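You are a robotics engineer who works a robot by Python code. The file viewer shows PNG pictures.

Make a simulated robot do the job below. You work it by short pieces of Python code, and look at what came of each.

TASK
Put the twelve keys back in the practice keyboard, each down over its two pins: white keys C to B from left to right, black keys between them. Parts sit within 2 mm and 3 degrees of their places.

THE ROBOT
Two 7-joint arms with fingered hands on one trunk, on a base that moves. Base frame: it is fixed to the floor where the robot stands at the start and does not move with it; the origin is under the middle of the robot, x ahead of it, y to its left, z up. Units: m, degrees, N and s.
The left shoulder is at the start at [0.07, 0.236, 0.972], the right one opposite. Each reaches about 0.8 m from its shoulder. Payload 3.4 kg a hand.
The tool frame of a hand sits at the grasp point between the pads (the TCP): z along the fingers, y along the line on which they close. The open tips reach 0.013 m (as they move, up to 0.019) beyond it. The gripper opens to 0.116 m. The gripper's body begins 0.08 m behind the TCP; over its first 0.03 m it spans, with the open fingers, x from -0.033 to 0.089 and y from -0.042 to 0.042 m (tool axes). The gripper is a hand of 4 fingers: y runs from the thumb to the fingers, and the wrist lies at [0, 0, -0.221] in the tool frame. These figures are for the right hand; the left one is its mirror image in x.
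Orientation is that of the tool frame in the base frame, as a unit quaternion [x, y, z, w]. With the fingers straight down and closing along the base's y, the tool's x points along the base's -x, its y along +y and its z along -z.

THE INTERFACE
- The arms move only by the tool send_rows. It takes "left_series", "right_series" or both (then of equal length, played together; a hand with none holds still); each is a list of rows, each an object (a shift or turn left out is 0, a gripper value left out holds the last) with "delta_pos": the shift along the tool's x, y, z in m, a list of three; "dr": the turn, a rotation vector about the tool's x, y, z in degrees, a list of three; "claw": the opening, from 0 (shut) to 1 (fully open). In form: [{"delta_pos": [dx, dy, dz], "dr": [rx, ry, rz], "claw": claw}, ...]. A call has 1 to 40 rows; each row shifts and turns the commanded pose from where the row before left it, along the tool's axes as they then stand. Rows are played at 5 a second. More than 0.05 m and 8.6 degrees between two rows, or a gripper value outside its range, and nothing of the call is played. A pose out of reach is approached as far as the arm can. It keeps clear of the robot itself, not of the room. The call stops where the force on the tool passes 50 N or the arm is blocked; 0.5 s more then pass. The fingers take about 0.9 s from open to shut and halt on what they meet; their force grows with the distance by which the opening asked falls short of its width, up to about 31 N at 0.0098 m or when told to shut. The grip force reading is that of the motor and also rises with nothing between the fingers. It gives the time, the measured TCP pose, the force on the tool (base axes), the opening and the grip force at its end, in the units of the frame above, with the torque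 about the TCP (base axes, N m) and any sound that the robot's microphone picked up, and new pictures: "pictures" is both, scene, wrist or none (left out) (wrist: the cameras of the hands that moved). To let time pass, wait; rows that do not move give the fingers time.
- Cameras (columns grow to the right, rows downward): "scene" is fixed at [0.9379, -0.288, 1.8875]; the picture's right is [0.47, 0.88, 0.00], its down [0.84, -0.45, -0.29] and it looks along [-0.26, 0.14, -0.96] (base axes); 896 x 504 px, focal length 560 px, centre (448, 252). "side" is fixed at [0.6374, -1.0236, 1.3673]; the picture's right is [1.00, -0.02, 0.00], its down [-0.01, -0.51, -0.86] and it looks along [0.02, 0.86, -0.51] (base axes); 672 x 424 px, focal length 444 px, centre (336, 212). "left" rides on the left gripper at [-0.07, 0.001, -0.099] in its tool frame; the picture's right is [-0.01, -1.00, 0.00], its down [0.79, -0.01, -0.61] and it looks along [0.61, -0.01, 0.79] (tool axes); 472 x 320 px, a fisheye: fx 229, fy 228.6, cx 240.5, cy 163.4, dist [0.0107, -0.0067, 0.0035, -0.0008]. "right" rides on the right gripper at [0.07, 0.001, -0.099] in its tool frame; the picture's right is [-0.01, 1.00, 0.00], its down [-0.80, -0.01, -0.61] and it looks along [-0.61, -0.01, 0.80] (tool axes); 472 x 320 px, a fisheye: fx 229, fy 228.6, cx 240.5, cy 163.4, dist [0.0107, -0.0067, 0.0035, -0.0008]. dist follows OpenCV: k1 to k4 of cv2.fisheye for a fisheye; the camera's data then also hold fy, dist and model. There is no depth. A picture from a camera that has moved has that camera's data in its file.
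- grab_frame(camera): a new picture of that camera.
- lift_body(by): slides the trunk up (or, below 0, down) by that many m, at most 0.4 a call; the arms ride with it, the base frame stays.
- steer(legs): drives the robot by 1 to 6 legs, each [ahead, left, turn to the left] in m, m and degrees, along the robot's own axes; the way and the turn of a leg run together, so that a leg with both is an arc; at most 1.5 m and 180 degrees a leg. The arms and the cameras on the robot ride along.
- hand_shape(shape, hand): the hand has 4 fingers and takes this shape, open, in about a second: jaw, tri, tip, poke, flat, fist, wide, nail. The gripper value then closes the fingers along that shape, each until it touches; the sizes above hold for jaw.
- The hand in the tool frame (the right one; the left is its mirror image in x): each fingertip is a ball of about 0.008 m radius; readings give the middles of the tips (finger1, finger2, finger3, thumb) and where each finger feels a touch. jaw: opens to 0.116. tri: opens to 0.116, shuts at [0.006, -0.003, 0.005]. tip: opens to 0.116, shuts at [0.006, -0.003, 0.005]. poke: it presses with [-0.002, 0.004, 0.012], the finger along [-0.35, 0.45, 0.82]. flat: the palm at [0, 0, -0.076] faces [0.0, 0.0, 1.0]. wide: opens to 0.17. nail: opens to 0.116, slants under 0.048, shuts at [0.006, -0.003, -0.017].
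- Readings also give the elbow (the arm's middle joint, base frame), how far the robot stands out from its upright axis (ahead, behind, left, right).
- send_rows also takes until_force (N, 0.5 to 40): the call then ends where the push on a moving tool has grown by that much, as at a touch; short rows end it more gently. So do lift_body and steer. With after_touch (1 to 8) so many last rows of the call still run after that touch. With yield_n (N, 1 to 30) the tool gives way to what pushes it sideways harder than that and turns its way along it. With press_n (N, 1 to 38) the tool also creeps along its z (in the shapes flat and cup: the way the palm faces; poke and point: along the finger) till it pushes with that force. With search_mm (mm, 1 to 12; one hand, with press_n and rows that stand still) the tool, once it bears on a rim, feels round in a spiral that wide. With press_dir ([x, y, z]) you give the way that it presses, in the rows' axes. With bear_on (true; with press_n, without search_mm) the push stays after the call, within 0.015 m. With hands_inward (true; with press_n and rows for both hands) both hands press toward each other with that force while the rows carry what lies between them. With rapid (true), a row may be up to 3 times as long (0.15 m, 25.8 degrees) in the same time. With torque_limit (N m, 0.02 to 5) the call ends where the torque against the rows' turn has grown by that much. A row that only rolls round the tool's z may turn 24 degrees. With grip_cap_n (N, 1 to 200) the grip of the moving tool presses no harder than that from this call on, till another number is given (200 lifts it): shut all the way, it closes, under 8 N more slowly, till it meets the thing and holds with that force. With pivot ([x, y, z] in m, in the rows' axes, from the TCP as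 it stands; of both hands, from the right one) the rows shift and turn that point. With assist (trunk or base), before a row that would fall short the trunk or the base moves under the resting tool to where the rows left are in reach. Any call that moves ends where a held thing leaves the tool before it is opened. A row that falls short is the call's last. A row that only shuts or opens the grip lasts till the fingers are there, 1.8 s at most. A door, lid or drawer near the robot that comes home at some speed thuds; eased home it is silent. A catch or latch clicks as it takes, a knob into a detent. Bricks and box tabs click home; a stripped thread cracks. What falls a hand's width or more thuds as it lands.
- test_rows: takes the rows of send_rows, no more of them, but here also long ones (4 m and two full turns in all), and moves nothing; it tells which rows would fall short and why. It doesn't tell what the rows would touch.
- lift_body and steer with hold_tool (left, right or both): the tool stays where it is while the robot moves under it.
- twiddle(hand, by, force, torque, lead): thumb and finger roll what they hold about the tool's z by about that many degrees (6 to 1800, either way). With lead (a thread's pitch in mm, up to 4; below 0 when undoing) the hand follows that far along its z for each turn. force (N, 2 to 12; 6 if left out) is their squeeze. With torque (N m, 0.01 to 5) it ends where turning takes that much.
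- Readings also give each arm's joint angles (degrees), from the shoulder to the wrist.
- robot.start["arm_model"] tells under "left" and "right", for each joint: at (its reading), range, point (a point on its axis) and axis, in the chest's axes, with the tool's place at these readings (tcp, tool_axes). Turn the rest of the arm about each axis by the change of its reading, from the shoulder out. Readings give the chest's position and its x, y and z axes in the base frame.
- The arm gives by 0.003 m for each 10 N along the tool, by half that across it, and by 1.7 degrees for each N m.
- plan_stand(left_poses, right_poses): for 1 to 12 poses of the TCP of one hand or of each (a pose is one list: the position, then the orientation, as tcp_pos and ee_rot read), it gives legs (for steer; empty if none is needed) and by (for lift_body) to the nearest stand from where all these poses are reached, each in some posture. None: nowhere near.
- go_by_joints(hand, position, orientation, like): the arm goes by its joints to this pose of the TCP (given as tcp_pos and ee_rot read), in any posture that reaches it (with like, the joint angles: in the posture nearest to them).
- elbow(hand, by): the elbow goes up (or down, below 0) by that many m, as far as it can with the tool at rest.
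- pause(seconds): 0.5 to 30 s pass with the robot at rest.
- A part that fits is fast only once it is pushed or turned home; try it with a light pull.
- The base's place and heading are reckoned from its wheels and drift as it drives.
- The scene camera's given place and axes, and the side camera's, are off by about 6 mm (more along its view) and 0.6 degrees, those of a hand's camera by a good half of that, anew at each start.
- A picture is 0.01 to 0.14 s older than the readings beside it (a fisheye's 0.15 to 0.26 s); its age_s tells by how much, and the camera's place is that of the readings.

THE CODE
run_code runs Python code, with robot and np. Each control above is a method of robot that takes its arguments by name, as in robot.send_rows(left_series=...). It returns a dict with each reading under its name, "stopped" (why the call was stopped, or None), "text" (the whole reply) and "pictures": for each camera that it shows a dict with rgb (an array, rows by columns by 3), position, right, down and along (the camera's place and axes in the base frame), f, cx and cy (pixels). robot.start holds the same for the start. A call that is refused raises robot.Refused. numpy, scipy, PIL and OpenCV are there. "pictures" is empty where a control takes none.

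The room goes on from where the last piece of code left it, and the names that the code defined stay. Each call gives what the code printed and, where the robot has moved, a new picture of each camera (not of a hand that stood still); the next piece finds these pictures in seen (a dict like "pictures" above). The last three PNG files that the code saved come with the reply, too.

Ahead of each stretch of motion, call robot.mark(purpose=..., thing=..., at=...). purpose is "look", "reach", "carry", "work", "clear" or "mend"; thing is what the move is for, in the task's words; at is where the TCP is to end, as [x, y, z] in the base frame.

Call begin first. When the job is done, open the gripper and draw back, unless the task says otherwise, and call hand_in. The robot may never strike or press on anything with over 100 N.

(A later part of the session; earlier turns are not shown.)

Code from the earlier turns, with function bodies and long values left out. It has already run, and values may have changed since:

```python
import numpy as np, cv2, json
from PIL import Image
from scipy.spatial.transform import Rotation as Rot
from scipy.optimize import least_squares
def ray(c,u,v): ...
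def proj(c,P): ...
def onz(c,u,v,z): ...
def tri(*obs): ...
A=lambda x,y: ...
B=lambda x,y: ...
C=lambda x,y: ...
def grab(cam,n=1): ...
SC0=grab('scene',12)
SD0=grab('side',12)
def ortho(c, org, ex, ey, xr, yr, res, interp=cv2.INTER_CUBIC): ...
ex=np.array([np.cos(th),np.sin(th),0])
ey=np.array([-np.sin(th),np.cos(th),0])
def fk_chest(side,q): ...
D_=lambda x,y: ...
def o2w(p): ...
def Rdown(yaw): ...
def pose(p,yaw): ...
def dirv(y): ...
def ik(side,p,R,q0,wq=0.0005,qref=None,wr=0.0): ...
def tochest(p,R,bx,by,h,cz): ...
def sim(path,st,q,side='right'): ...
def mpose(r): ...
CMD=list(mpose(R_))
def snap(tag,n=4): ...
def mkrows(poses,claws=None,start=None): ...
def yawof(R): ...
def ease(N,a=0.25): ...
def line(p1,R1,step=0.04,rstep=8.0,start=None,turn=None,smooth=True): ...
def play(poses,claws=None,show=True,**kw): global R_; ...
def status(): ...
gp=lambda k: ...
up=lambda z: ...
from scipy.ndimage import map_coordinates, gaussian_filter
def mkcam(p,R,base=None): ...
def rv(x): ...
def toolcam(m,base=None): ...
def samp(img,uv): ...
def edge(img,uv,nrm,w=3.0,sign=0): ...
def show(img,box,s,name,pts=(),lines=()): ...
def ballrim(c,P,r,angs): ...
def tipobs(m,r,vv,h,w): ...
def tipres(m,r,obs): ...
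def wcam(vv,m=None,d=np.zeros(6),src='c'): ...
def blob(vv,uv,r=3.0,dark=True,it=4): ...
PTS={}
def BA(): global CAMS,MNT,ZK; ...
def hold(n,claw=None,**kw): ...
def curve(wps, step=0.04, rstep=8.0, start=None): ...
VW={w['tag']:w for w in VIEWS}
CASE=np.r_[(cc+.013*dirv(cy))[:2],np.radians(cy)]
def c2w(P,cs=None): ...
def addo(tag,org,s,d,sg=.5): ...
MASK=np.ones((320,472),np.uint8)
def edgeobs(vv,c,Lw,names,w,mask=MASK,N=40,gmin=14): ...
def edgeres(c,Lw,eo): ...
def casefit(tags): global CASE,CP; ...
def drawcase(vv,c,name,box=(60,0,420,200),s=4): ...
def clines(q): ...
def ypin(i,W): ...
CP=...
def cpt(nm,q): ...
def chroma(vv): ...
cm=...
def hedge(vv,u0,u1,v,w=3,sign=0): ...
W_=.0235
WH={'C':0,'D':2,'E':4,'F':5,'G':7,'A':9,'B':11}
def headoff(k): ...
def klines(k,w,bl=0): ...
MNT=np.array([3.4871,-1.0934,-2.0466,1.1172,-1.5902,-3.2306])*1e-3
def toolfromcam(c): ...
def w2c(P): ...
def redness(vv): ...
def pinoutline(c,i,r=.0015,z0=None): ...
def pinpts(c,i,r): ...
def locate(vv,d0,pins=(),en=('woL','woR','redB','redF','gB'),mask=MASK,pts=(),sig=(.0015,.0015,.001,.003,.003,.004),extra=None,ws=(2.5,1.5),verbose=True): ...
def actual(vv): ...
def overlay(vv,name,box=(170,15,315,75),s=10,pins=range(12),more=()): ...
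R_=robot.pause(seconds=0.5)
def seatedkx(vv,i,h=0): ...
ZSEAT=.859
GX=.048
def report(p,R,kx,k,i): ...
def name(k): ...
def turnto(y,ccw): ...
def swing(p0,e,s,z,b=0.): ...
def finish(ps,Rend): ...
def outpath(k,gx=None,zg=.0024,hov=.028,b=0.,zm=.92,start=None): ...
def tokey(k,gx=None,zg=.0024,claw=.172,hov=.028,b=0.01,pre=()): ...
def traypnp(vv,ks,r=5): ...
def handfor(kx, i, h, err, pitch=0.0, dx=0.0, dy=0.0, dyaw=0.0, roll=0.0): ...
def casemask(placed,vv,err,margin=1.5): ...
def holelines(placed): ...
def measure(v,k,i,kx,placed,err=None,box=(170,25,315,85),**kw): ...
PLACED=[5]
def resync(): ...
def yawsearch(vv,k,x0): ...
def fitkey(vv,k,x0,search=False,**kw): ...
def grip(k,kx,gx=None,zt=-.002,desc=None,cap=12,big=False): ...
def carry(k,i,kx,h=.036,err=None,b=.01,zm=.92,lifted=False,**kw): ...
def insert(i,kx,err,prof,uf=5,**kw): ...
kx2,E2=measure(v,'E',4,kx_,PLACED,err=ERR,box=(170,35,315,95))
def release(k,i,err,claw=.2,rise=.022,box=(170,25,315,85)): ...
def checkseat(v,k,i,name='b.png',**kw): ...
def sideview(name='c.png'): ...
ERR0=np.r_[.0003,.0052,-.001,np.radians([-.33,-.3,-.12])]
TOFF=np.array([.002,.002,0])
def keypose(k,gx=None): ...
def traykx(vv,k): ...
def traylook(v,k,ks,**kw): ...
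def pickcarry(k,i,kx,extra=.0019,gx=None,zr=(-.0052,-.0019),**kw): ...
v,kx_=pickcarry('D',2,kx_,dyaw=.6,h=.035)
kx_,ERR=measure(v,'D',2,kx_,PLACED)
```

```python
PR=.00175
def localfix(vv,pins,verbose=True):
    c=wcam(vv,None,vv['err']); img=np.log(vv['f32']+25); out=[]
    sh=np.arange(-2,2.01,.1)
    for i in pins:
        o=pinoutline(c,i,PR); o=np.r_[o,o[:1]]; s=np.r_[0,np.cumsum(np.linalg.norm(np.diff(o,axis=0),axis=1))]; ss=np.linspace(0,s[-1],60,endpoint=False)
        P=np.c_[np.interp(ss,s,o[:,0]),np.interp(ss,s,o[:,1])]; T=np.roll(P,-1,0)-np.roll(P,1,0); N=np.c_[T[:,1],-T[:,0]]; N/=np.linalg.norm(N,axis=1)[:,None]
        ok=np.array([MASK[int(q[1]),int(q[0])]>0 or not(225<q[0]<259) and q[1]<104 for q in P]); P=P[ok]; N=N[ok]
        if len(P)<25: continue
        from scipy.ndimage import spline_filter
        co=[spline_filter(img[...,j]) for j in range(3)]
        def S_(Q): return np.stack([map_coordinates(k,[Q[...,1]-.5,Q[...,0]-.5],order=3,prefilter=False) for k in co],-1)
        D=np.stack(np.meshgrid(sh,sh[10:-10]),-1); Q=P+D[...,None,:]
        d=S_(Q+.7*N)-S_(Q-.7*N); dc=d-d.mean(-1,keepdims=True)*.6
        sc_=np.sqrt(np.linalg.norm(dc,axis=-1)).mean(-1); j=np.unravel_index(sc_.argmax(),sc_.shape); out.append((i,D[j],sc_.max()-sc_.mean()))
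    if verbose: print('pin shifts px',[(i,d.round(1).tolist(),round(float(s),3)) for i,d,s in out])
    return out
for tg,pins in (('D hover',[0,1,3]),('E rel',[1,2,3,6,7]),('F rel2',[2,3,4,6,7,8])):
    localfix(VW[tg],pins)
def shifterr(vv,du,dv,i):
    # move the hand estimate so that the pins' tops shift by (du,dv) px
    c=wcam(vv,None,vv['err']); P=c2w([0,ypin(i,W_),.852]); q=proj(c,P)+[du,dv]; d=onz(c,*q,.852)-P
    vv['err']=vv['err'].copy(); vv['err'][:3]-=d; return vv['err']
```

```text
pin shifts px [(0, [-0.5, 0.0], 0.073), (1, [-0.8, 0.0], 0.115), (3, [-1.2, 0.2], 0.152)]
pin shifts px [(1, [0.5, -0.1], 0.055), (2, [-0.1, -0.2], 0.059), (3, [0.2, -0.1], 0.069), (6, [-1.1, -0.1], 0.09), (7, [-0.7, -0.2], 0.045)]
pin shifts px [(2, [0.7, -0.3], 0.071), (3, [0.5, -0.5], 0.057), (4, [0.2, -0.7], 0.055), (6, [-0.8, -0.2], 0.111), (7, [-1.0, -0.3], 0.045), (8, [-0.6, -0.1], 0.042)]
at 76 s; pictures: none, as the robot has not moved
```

```python
ERR=shifterr(v,-1.0,0,2); report(*actual(v),kx_,'D',2)
def measure(v,k,i,kx,placed,err=None,box=(170,30,315,90),near=None,**kw):
    err=ERR0 if err is None else err
    kx=fitkey(v,k,kx,name='b.png',**kw); m=casemask(placed,v,err)
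    err=locate(v,err,pins=[j for j in range(12) if j not in placed and j!=i],mask=m,ws=(3,2,1.5))
    near=[j for j in (i-1,i+1) if 0<=j<12 and j not in placed] if near is None else near
    if near:
        o=localfix(v,near)
        if o: d=np.mean([x[1]+[.35*np.sign(x[0]-i),.2] for x in o],0); err=shifterr(v,d[0],d[1]*.5,i)
    report(*actual(v),kx,k,i); overlay(v,'a.png',box=box); return kx,err
def pinoutline(c,i,r=.00175,z0=None):
    z0=CP['zr'] if z0 is None else z0
    a=c2w([0,ypin(i,W_),z0]); b=c2w([0,ypin(i,W_),CP['ztop']])
    an=np.linspace(0,2*np.pi,24,endpoint=False)
    pts=np.r_[proj(c,a+r*np.c_[np.cos(an),np.sin(an),0*an]),proj(c,ballrim(c,b,r,an))]
    hull=cv2.convexHull(pts.astype(np.float32),returnPoints=False).ravel(); return pts[hull]
ps=line(*handfor(kx_,2,.0295,ERR,dyaw=.6,dy=.0003),step=.002); play(ps+[ps[-1]]*4)
v=snap('D near',8); kx_,ERR=measure(v,'D',2,kx_,PLACED,err=ERR)
```

```text
D vs seat (back,left,up) mm: hole [-0.05  1.24 32.21]  front slot [-0.05  1.25 33.32]  rot (roll,pitch,yaw) [-0.15 -0.51  0.  ]
t 77.5 stop None p [0.7551 0.1525 0.8893] err mm [ 2.5  2.8 -0.9] rot err [-0.34  0.12  0.03] F [-0.1, 0.3, -0.4] T [-0.02, 0.04, 0.04] open 0.01 gf 12.0 q [66.1, 58.4, -55.1, 84.7, -104.3, 102.4, 9.9] cz 1.1033
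key D pos mm [48.99  0.55 -0.36] rot deg [ 0.23 -0.63 -0.33] w [13.04  0.33] res {'hB': 0.26, 'hF': -0.31, 'hL': 0.1, 'hR': -0.55, 'wL': -0.18, 'wR': 0.07, 'tL': 0.14, 'HL': -0.17, 'sL': -0.06, 'tR': -0.13, 'HR': -0.05, 'sR': 0.39, 'front': -0.22}
locate D near dp mm [ 1.58  5.43 -4.24] drot [-0.57  0.02  0.06] r 1.33 [(94, 0.48), (53, 1.36)]
pin shifts px [(1, [-0.6, -0.1], 0.131), (3, [-1.6, 0.2], 0.192)]
D vs seat (back,left,up) mm: hole [ 0.76  0.2  27.7 ]  front slot [ 0.76  1.03 28.2 ]  rot (roll,pitch,yaw) [ 0.08 -0.23  0.38]
at 78 s; pictures: scene, right, side, b.png, a.png
```

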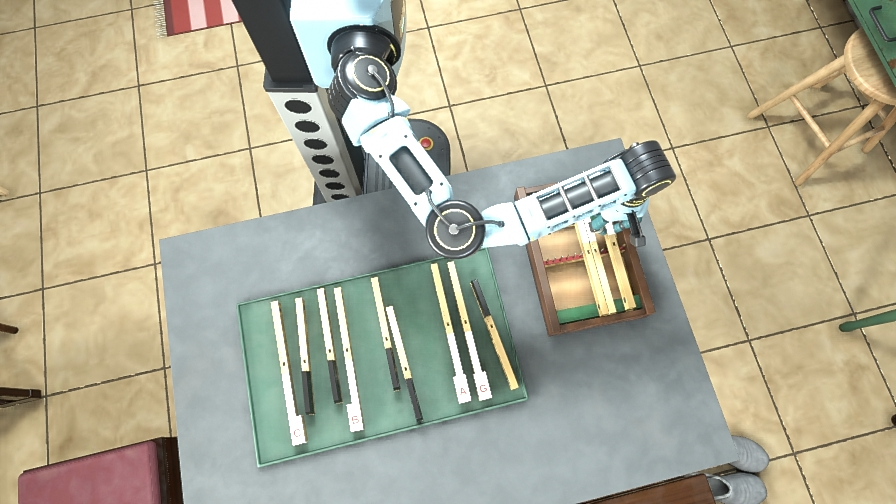

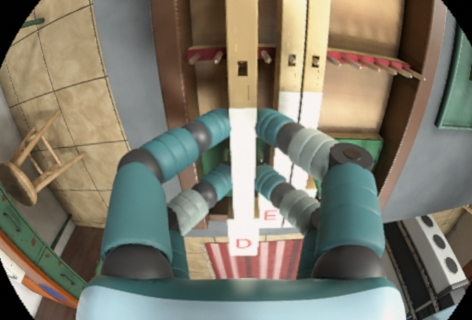

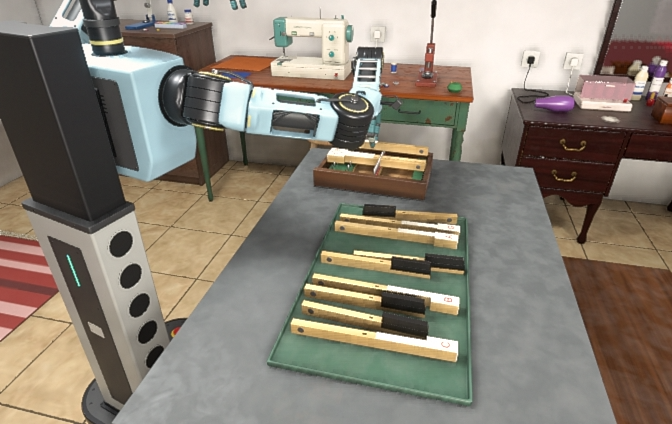

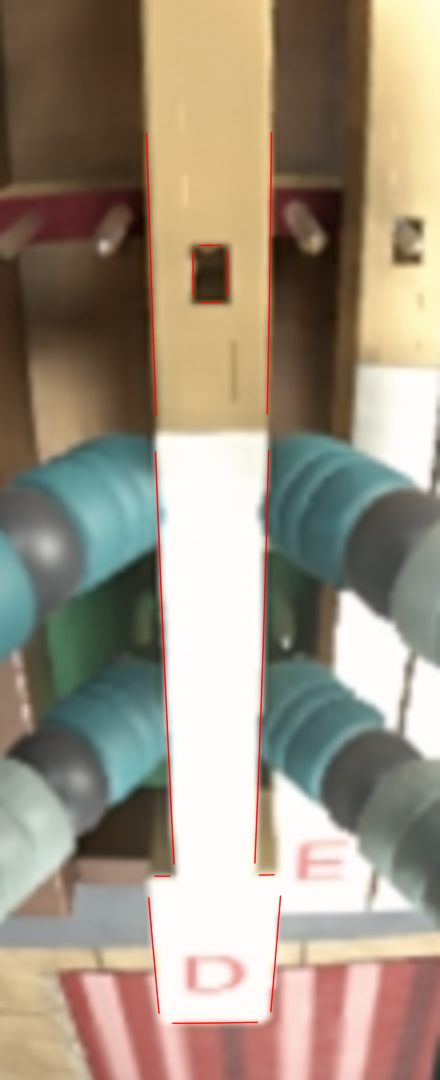

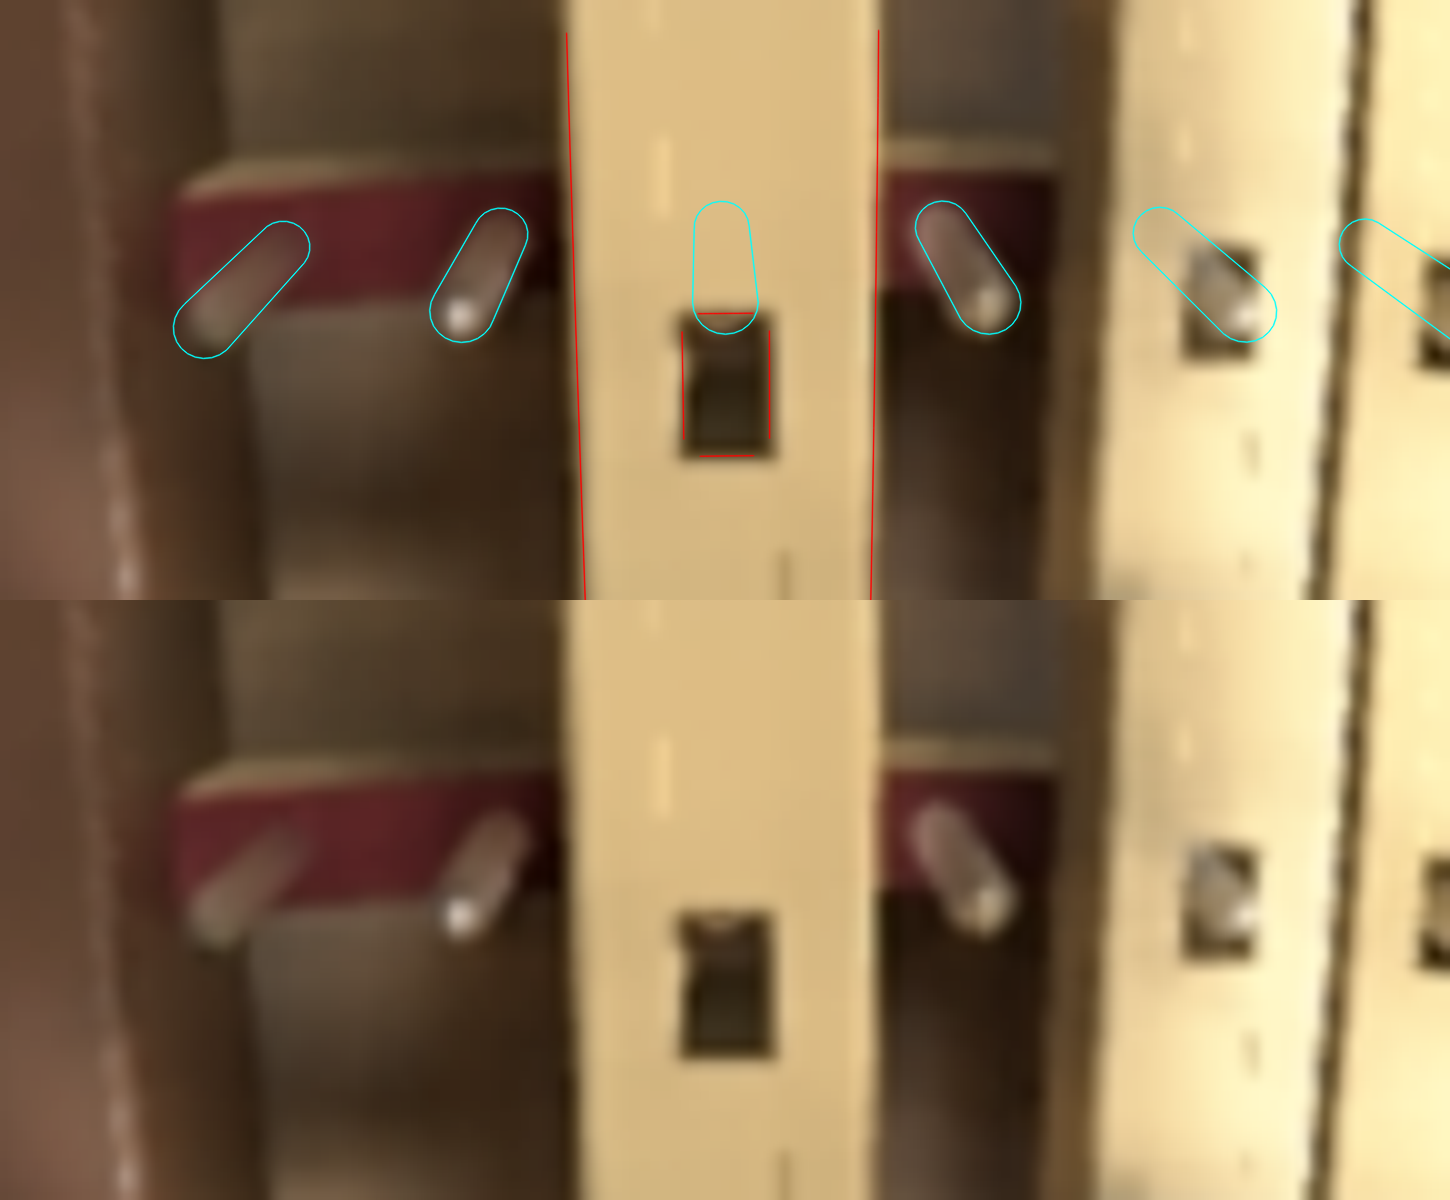

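```python
def insert(i,kx,err,prof,uf=5,still=3,**kw):
    ps=[handfor(kx,i,h,err,pitch=pt,dyaw=yw,**kw) for h,pt,yw in prof]
    play(ps+[ps[-1]]*still,until_force=uf); print('mean F',R_.get('right_mean force'),'touch',R_.get('right_touch'))
insert(2,kx_,ERR,[(.026,0,.45),(.024,0,.5),(.022,.4,.5),(.020,1,.5),(.0175,1.6,.4),(.015,2,.3),(.013,2,.25),(.0115,2,.25)],dx=.0004,dy=.0002,still=4)
v=snap('D in',8); kx2,E2=measure(v,'D',2,kx_,PLACED,err=ERR,box=(170,35,315,95))
```

```text
t 80.1 stop None p [0.7542 0.152  0.8705] err mm [ 2.3  2.1 -1.6] rot err [-0.36  0.14 -0.34] F [-0.1, -0.6, -1.0] T [0.01, 0.07, -0.02] open 0.0099 gf 12.3 q [64.5, 58.1, -56.6, 85.8, -106.7, 100.5, 11.2] cz 1.1033
mean F [-0.05, -0.03, -0.52] touch [[0.0196, 0.0065, 0.0045], [-0.0189, 0.0068, 0.0041], [-0.0188, -0.0056, 0.0039], [0.0177, -0.006, 0.0042]]
key D pos mm [48.98  0.35 -0.33] rot deg [ 0.09 -0.72 -0.45] w [13.1   0.26] res {'hB': 0.3, 'hF': -0.34, 'hL': 0.67, 'hR': 0.24, 'wL': -0.02, 'wR': 0.16, 'tL': 0.13, 'HL': -0.06, 'sL': -0.15, 'tR': -0.08, 'HR': -0.16, 'sR': 0.07, 'front': -0.13}
locate D in dp mm [ 1.21  5.05 -4.64] drot [-0.49 -0.04 -0.13] r 1.61 [(92, 0.45), (55, 1.32)]
pin shifts px [(1, [-0.3, 0.0], 0.111), (3, [-1.3, 0.0], 0.177)]
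D vs seat (back,left,up) mm: hole [ 0.5  -0.04 11.09]  front slot [0.57 0.67 6.92]  rot (roll,pitch,yaw) [-0.05  1.94  0.33]
at 80 s; pictures: scene, right, side, b.png, a.png
```

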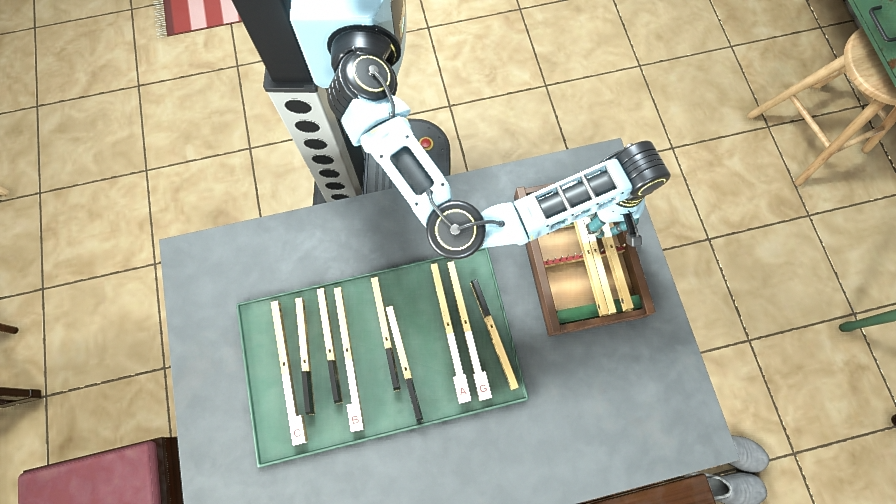

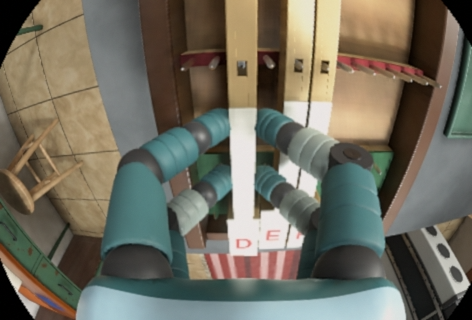

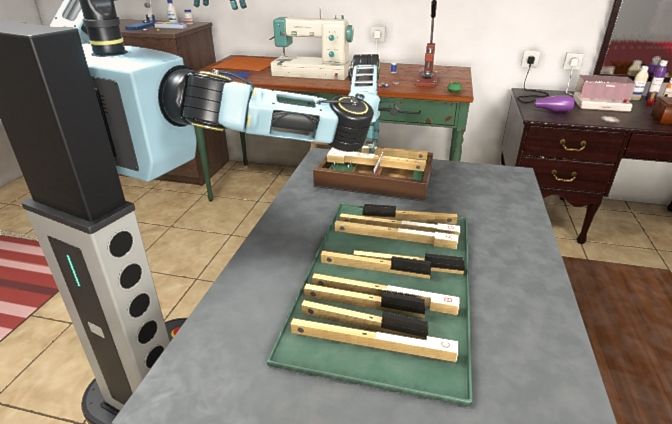

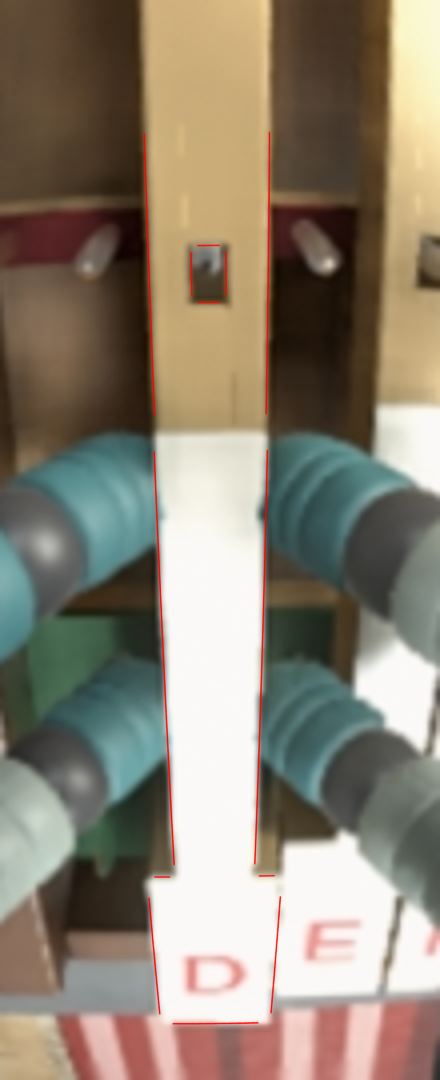

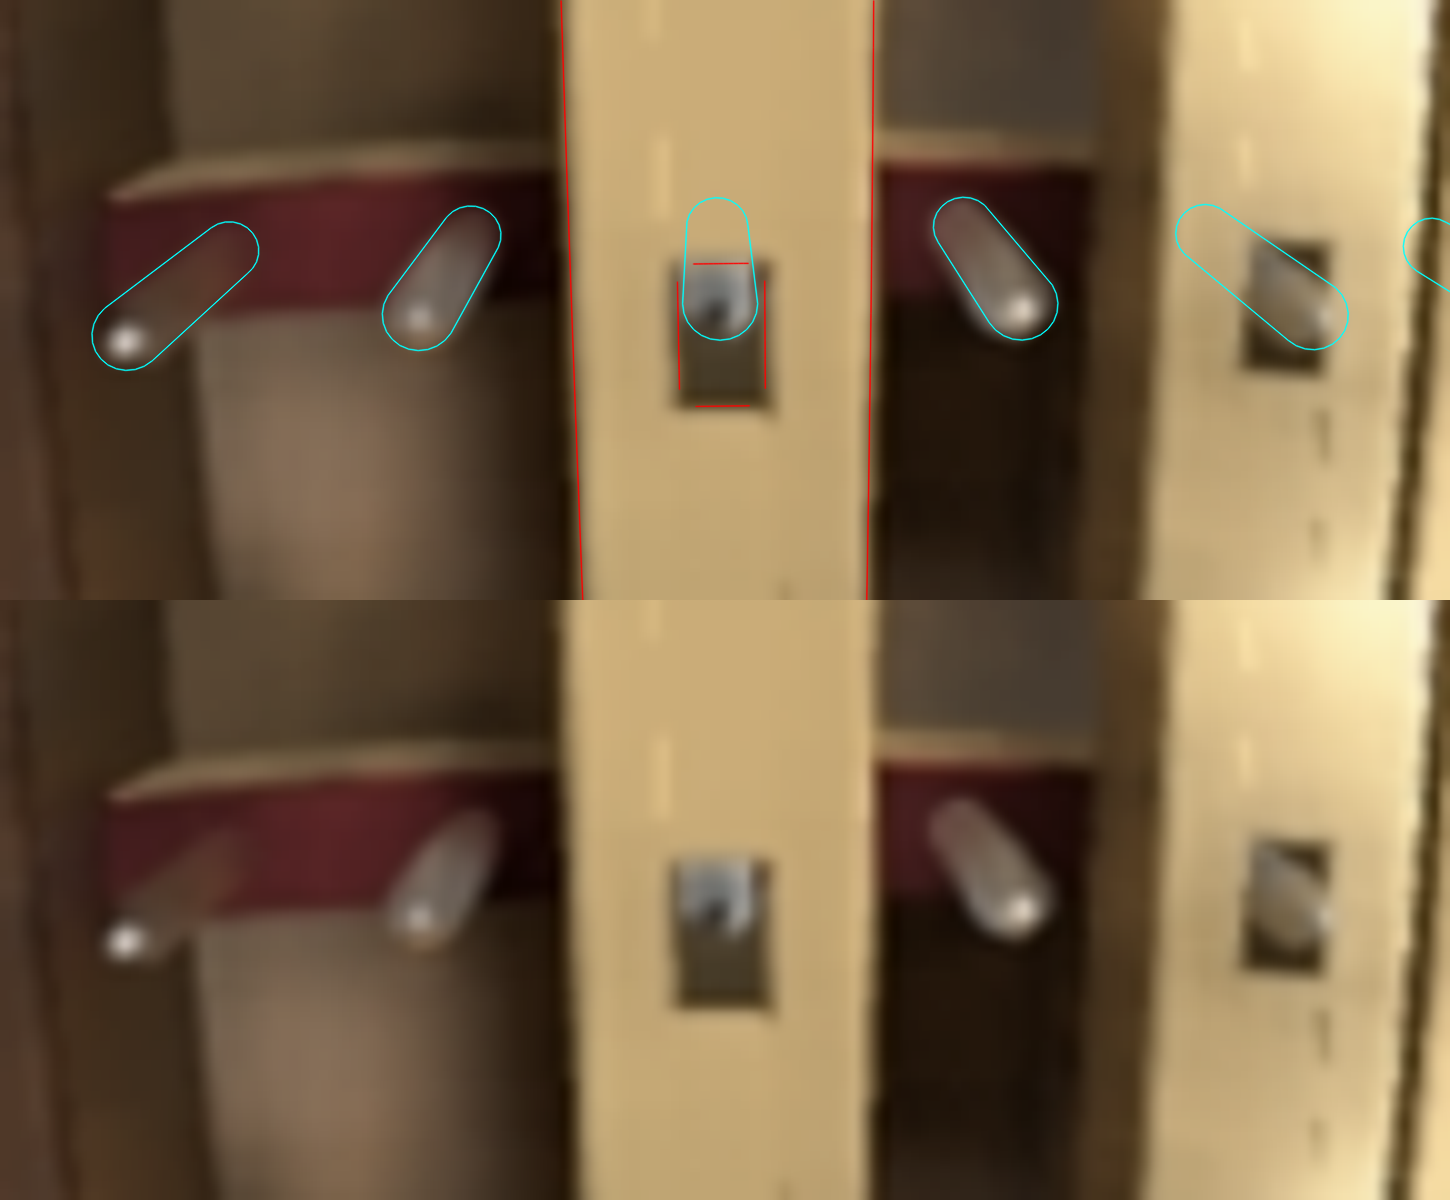

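```python
def release(k,i,err,claw=(.15,.15,.18),rise=.022):
    p0=CMD[0].copy(); R0=CMD[1].copy(); robot.mark(purpose='clear',thing=name(k),at=[float(x) for x in p0+up(rise)])
    R1=Rdown(yawof(R0)); d=Rot.from_matrix(R0.T@R1).as_rotvec()
    ps=[(p0,R0)]+[(p0+up(rise*s),R0@rv(d*s)) for s in (.04,.2,.55,.88,1,1,1,1,1)]
    play(ps,list(claw)+[claw[-1]]*(len(ps)-len(claw))); print([l for l in R_['text'].split('\n') if 'sound' in l or 'hear' in l or 'thud' in l],R_.get('right_touch'))
    if i not in PLACED: PLACED.append(i)
    v=snap(k+' rel',6); VW[v['tag']]=v
    err=locate(v,err,pins=[j for j in range(12) if j not in PLACED],mask=casemask(PLACED,v,err),ws=(3,2,1.5))
    near=[j for j in (i-1,i+1) if 0<=j<12 and j not in PLACED]
    if near:
        o=localfix(v,near)
        if o: d=np.mean([x[1]+[.35*np.sign(x[0]-i),.2] for x in o],0); err=shifterr(v,d[0],d[1]*.5,i)
    return v,err
v,ERR=release('D',2,E2); checkseat(v,'D',2,skip=('HR','sR'),name=None); show(v['rgb'],(150,0,340,240),4,'a.png',lines=v['klines']);
```

```text
t 82.7 stop None p [0.755  0.1508 0.8932] err mm [ 3.1  0.9 -0.9] rot err [-0.38 -0.17 -0.19] F [0.2, -1.5, 0.6] T [0.03, 0.03, -0.03] open 0.0212 gf 0.0 q [66.6, 58.0, -55.1, 84.6, -104.2, 103.4, 10.3] cz 1.1033
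[] None
locate D rel dp mm [ 0.74  4.54 -4.61] drot [-0.59 -0.11 -0.04] r 1.53 [(96, 0.55), (47, 1.4)]
pin shifts px [(1, [-0.4, -0.6], 0.072), (3, [-1.3, -0.3], 0.167)]
key D pos mm [49.39 -0.96 28.1 ] rot deg [ 0.57  1.05 -0.84] w [13.    0.37] res {'hB': 0.12, 'hF': -0.1, 'hL': 0.46, 'hR': 0.04, 'wL': 0.07, 'wR': 0.03, 'tL': -0.0, 'HL': 0.01, 'sL': 0.04, 'tR': -0.0, 'front': 0.01}
D vs seat (back,left,up) mm: hole [0.49 0.38 2.66]  front slot [ 0.52  0.09 -0.23]  rot (roll,pitch,yaw) [ 0.03  1.35 -0.14]
at 83 s; pictures: scene, right, side, a.png
```

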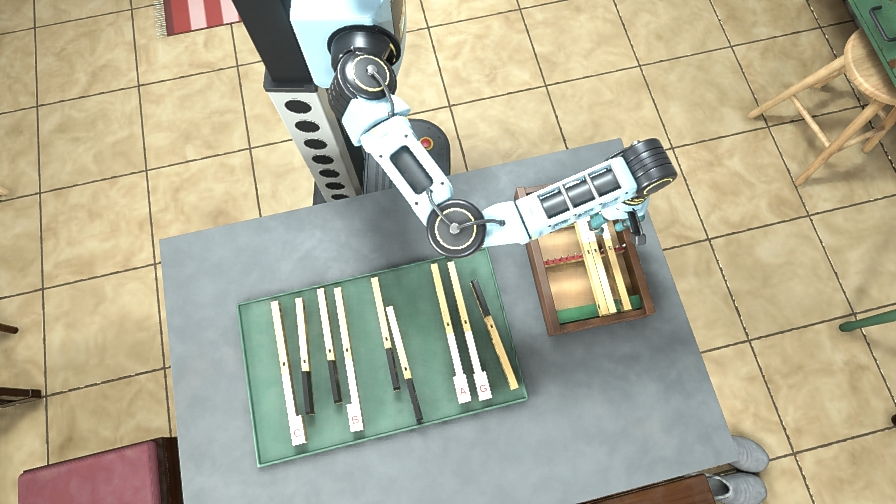

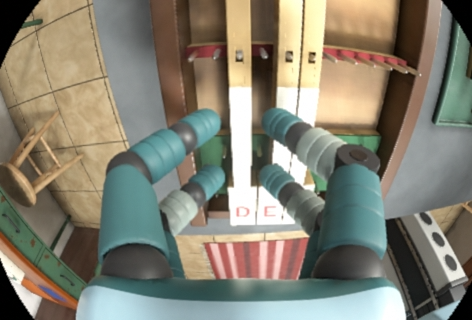

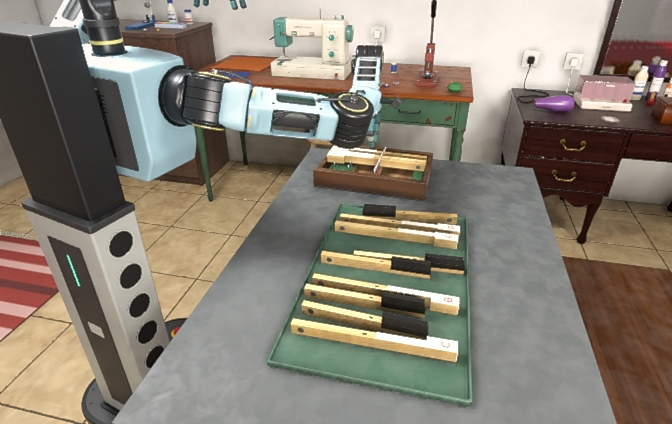

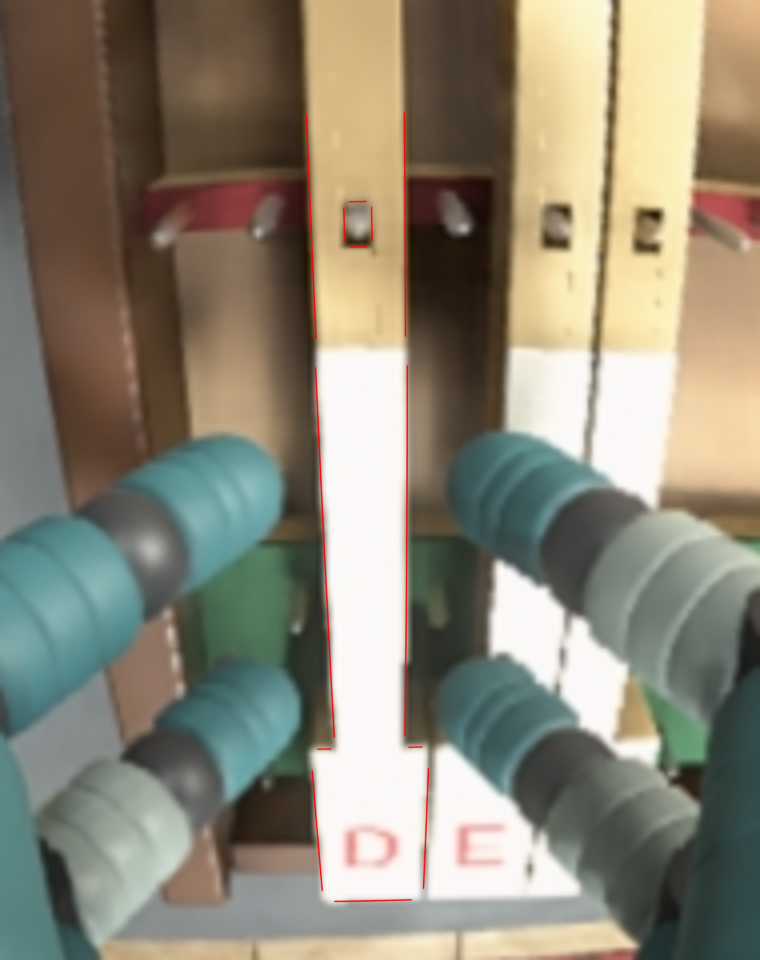

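```python
ct=toolcam(MNT)
show(VW['D grip']['rgb'],(60,40,420,280),4,'a.png')
vv=VW['F low2']; L=[]
for y0,pts in ((-1,[(.0185,.0037),(.0266,-.0108),(.046,-.034)]),(1,[(.0182,.0037),(.0266,-.0108),(.046,-.034)])):
    for xx_ in (.019,-.019):
        for (yy_,zz),r in zip(pts,(.008,.008,.010)): L.append((proj(ct,ballrim(ct,np.array([xx_,y0*yy_,zz]),r,np.linspace(0,6.29,40))),(255,0,0)))
show(vv['rgb'],(80,90,400,280),4,'b.png',lines=L)
sc=grab('scene',6); csc=dict(CAMS['sc'],rgb=sc['rgb']); c0=dict(CAMS['sc'],rgb=SC0['rgb'])
f=lambda c:ortho(c,[0.75,-0.34,ZK],ex,ey,(-.17,.17),(-.26,.24),0.0005)
a,b=f(c0),f(csc); o=np.stack([a[...,0],b[...,0],b[...,0]],-1); Image.fromarray(o).save('c.png')
```

```text
at 83 s; pictures: a.png, b.png, c.png
```

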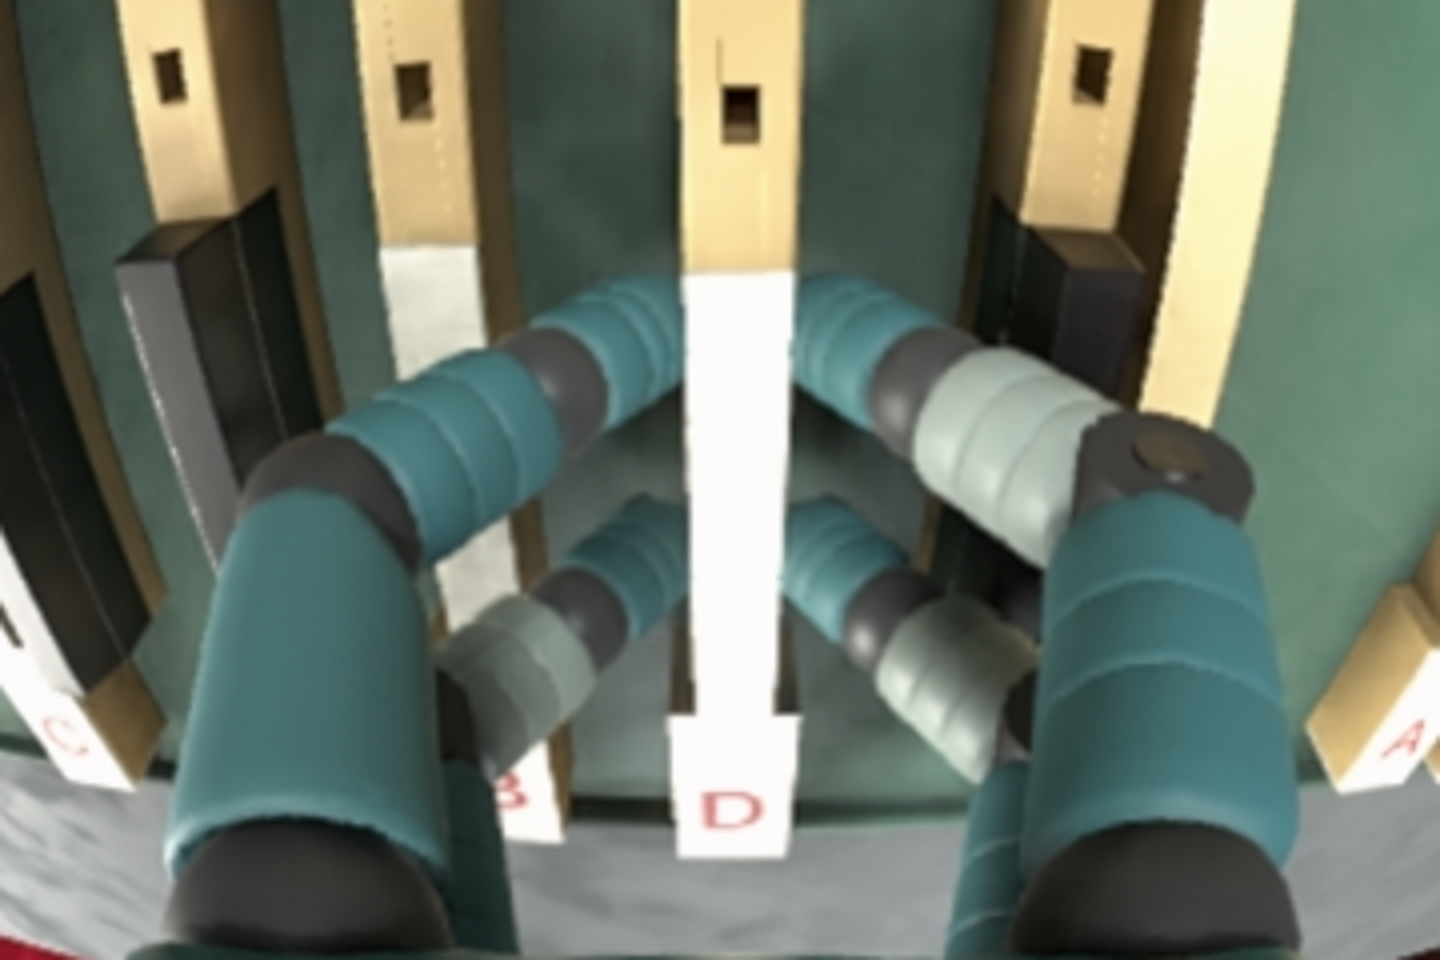

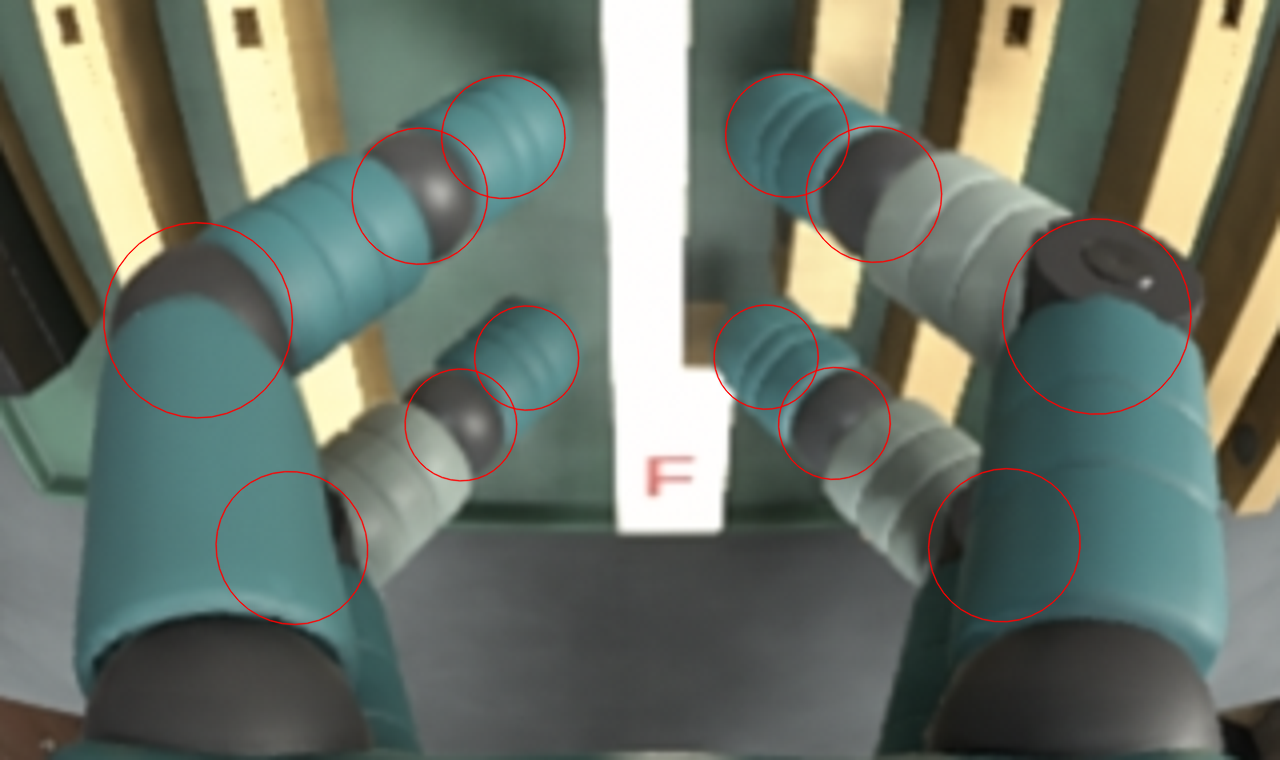

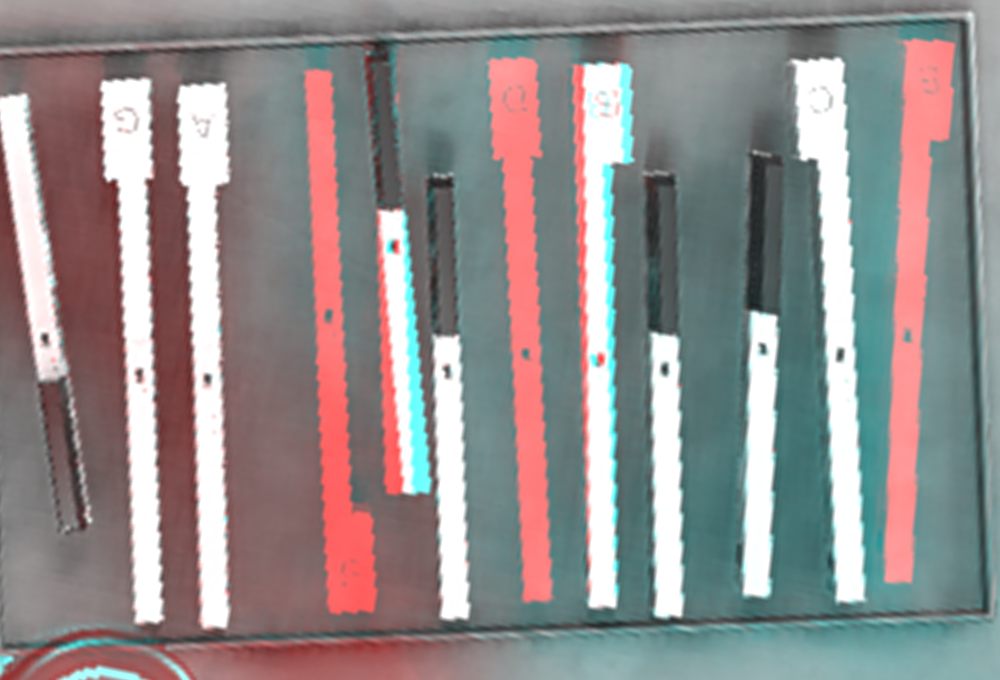

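```python
# back felt front edge from the first pictures
obs=[]
for nm,vv,c in (('start',chroma(VW['start']),cm['start']),('sc',chroma(SC0),cm['sc']),('sd',chroma(SD0),cm['sd'])):
    for z in (CP['zr'],):
        P=c2w(np.c_[np.full(30,.097),np.linspace(-.06,.07,30),np.full(30,z)]); uv=proj(c,P); d=proj(c,P+.001*dirv(np.degrees(CASE[2])))-uv
        tn=np.gradient(uv,axis=0); nr=np.c_[-tn[:,1],tn[:,0]]; nr/=np.linalg.norm(nr,axis=1)[:,None]
        e,g=edge(vv['f32'],uv,nr,3); print(nm,'back felt x',.097+np.median(((e-uv)*nr).sum(1)/(d*nr).sum(1))*1e-3)
# black key shape from the D grip picture
vv=VW['D grip']; ct=toolcam(MNT); zt=vv['key'][2]+.001
f=lambda q:(60+q[0]/4,40+q[1]/4)
for nm,h_,wl,wr,tl,tr in (('b3',(1093,76),(1022,226),(1115,232),(1072,266),(1143,270)),('b2',(171,76),(157,222),(233,216),(117,263),(176,260))):
    H=onz(ct,*f(h_),zt); a=onz(ct,*f(wl),zt); b=onz(ct,*f(wr),zt); x0=(a[0]+b[0])/2; T=[]
    for q in (tl,tr): o,d=ray(ct,*f(q)); 
    r=least_squares(lambda x:np.r_[proj(ct,np.array([x[0],(a[1]+b[1])/2-x[1],x[2]]))-f(tl),proj(ct,np.array([x[0],(a[1]+b[1])/2+x[1],x[2]]))-f(tr)],[x0,.005,zt-.012]).x
    print(nm,'wood w',abs(a[1]-b[1]),'black start',x0-H[0],'top back x',r[0]-H[0],'top half w',r[1],'height',zt-r[2])
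vv=VW['D rel']; c=wcam(vv,None,vv['err'])
def measline(vv,c,y,z,xs,w=2,ch=False):
    P=c2w(np.c_[xs,np.full(len(xs),y),np.full(len(xs),z)]); uv=proj(c,P); d=proj(c,P+.001*dirv(np.degrees(CASE[2])+90))-uv
    tn=proj(c,P+.001*dirv(np.degrees(CASE[2])))-uv; nr=np.c_[-tn[:,1],tn[:,0]]; nr/=np.linalg.norm(nr,axis=1)[:,None]
    e,g=edge((chroma(vv) if ch else vv)['f32'],uv,nr,w); return y+((e-uv)*nr).sum(1)/(d*nr).sum(1)*1e-3
xs=np.linspace(-.016,.028,12)
print('wall',(measline(vv,c,.1,CP['zw'],xs,ch=True)*1e3).round(2)); print('D left',((measline(vv,c,ypin(2,W_)+.0068,ZSEAT,xs)-ypin(2,W_))*1e3).round(2)); print('D right',((measline(vv,c,ypin(2,W_)-.0063,ZSEAT,xs)-ypin(2,W_))*1e3).round(2))
```

```text
start back felt x 0.09671134903321181
sc back felt x 0.09594706987548612
sd back felt x 0.09632671134973271
b3 wood w 0.012217390120560438 black start -0.019039205072743162 top back x -0.018503213126676 top half w 0.004289857838572579 height 0.012919267795353169
b2 wood w 0.01185602292378695 black start -0.01885855280459986 top back x -0.01921313844240534 top half w 0.004435156030582792 height 0.012456410298318406
wall [99.16 99.23 99.24 99.18 98.98 99.06 99.13 99.14 99.21 99.09 99.09 99.03]
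D left [6.92 7.03 7.03 7.03 7.03 6.97 6.86 6.96 6.91 6.85 6.96 6.91]
D right [-6.36 -6.36 -6.3  -6.3  -6.3  -6.3  -6.19 -6.14 -6.14 -6.08 -5.98 -5.93]
at 83 s; pictures: none, as the robot has not moved
```

```python
_kl=klines; KL={'xb':.016}
def klines(k,w,bl=0):
    L=_kl(k,w,bl)
    for s,nm in((-1,'L'),(1,'R')): L['w'+nm]=np.array([[KL['xb'],s*w/2,0],[-.017,s*w/2,0]])
    return L
ONES=np.ones_like(MASK); ONES[272:]=0
def yawsearch(vv,k,x0):
    ct=toolcam(MNT); g=vv['f32'].mean(2); best=None; x0=np.array(x0,float)
    xs=np.r_[np.linspace(KL['xb'],-.015,12),np.linspace(-.022,-.09,12)] if k in WH else np.linspace(KL['xb'],-.015,16)
    for dy in np.arange(-.001,.0011,.0005):
      for a in np.radians(np.arange(-5,5.01,.25)):
        R=rv(x0[3:]+[0,0,a]); s=0
        for sg in(1,-1):
            for off,wt in((.0055,1),(.0075,-1)):
                uv=proj(ct,x0[:3]+[0,dy,0]+np.c_[xs,np.full(len(xs),sg*off),0*xs]@R.T); s+=wt*map_coordinates(g,[uv[:,1]-.5,uv[:,0]-.5],order=1).mean()
        if best is None or s>best[0]: best=(s,dy,a)
    x0[1]+=best[1]; x0[5]+=best[2]; return x0
TOFF=np.array([.002,.0035,0]); KL['xb']=.10
v=tokey('C',gx=-.032,zg=-.001,hov=.028); kx_=fitkey(v,'C',traykx(v,'C'),name='a.png',search=True); print(traykx(v,'C')*1e3)
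```

```text
t 89.7 stop None p [ 0.6584 -0.5055  0.8534] err mm [ 1.7 -0.2  2.1] rot err [-0.43  0.28 -0.15] F [-0.4, 0.7, 0.5] T [-0.02, -0.01, 0.03] open 0.0201 gf 0.1 q [15.6, 141.7, -121.0, 99.5, 6.3, 39.7, 46.2] cz 1.102
key C pos mm [-30.29   1.96  25.72] rot deg [-0.19 -0.35  0.79] w [13.22  0.47] res {'hB': 0.13, 'hF': -0.1, 'hL': 0.13, 'hR': -0.3, 'wL': -0.0, 'wR': -0.04, 'tL': -0.01, 'HL': 0.01, 'tR': 0.04, 'HR': 0.03, 'sR': -0.17, 'front': 0.16}
[-32.   0.  27.   0.   0.  -0.]
at 90 s; pictures: scene, right, side, a.png
```

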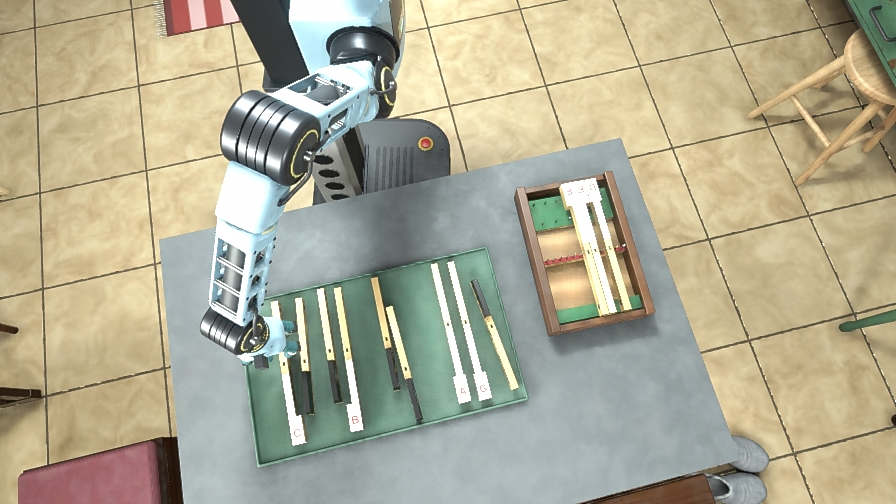

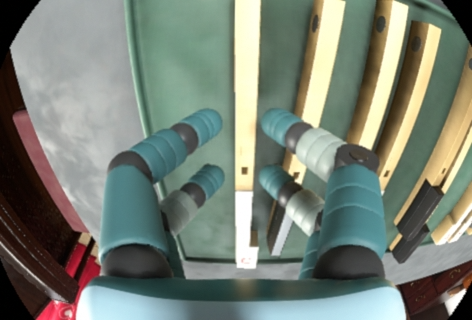

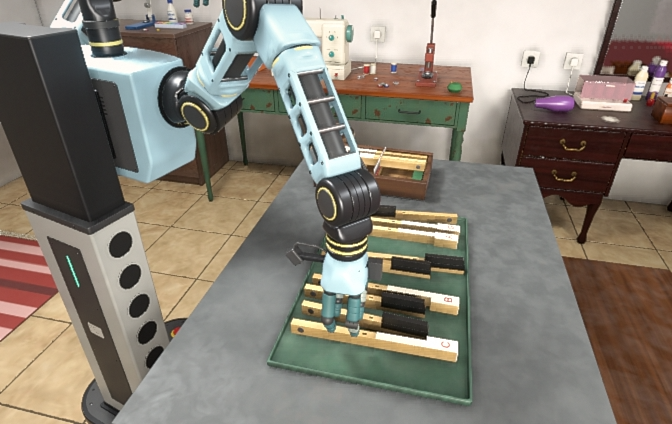

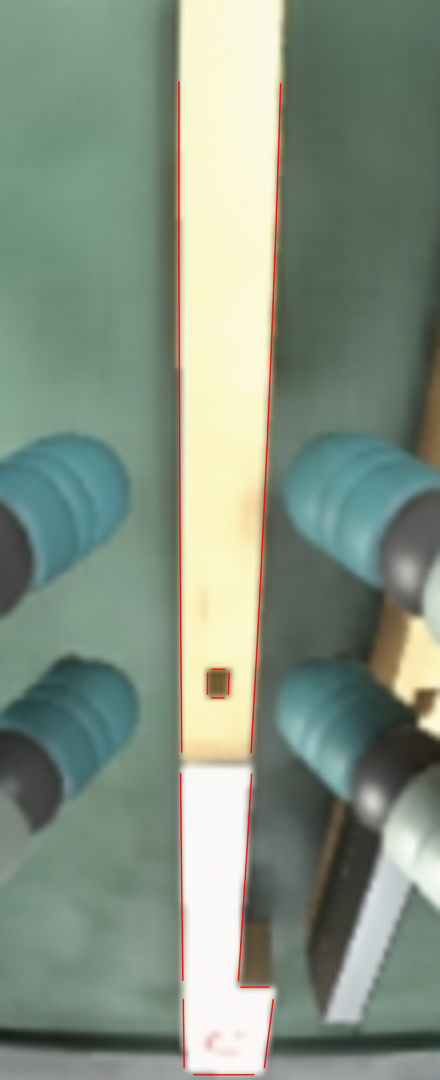

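```python
kx_=grip('C',kx_,gx=-.032,desc=.028)
assert -.006<kx_[2]<-.0015 and all(t is not None for t in R_['right_touch'])
ERR0=np.r_[.001,.0058,-.003,np.radians([-.5,-.1,-.1])]
v=carry('C',0,kx_,dyaw=.15,h=.036)
kx_=fitkey(v,'C',kx_,name='b.png'); show(v['rgb'],(120,0,420,280),4,'a.png');
```

```text
t 92.2 stop None p [ 0.6569 -0.5011  0.8254] err mm [1.3 1.7 2.1] rot err [ 0.   -0.    0.19] F [0.5, 0.2, -0.6] T [0.0, 0.0, 0.01] open 0.0093 gf 12.1 q [18.3, 138.2, -122.4, 99.2, 7.2, 36.2, 46.0] cz 1.102
[[0.0194, 0.0124, 0.0054], [-0.0189, 0.0122, 0.0038], [-0.0191, -0.0114, 0.0044], [0.0191, -0.012, 0.0031]] [[0.0186, 0.006, 0.0045], [-0.0193, 0.0063, 0.0038], [-0.0189, -0.0071, 0.0042], [0.0188, -0.0065, 0.0038]]
key C pos mm [-31.52  -0.53  -2.29] rot deg [ 0.   -0.37  0.38] w [13.12  0.41] res {'hB': -0.09, 'hF': 0.11, 'hL': 0.12, 'hR': 0.04, 'wL': -0.03, 'wR': -0.01, 'tL': 0.03, 'tR': 0.04, 'sR': -0.04}
t 99.3 stop None p [0.8393 0.1516 0.8929] err mm [ 2.3  2.2 -3. ] rot err [-0.32 -0.1  -0.27] F [0.1, 0.3, 0.2] T [0.01, -0.01, -0.02] open 0.0095 gf 12.1 q [-55.6, 140.9, 19.3, 59.8, -40.8, 68.8, -17.5] cz 1.1035
key C pos mm [-31.89  -0.46  -1.81] rot deg [0.03 0.24 0.  ] w [13.12  0.41] res {'hB': -0.02, 'hF': -0.0, 'hL': 0.24, 'hR': 0.08, 'wL': 0.11, 'wR': 0.09, 'tL': -0.0, 'tR': -0.0, 'sR': 0.08}
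at 99 s; pictures: scene, right, side, b.png, a.png
```

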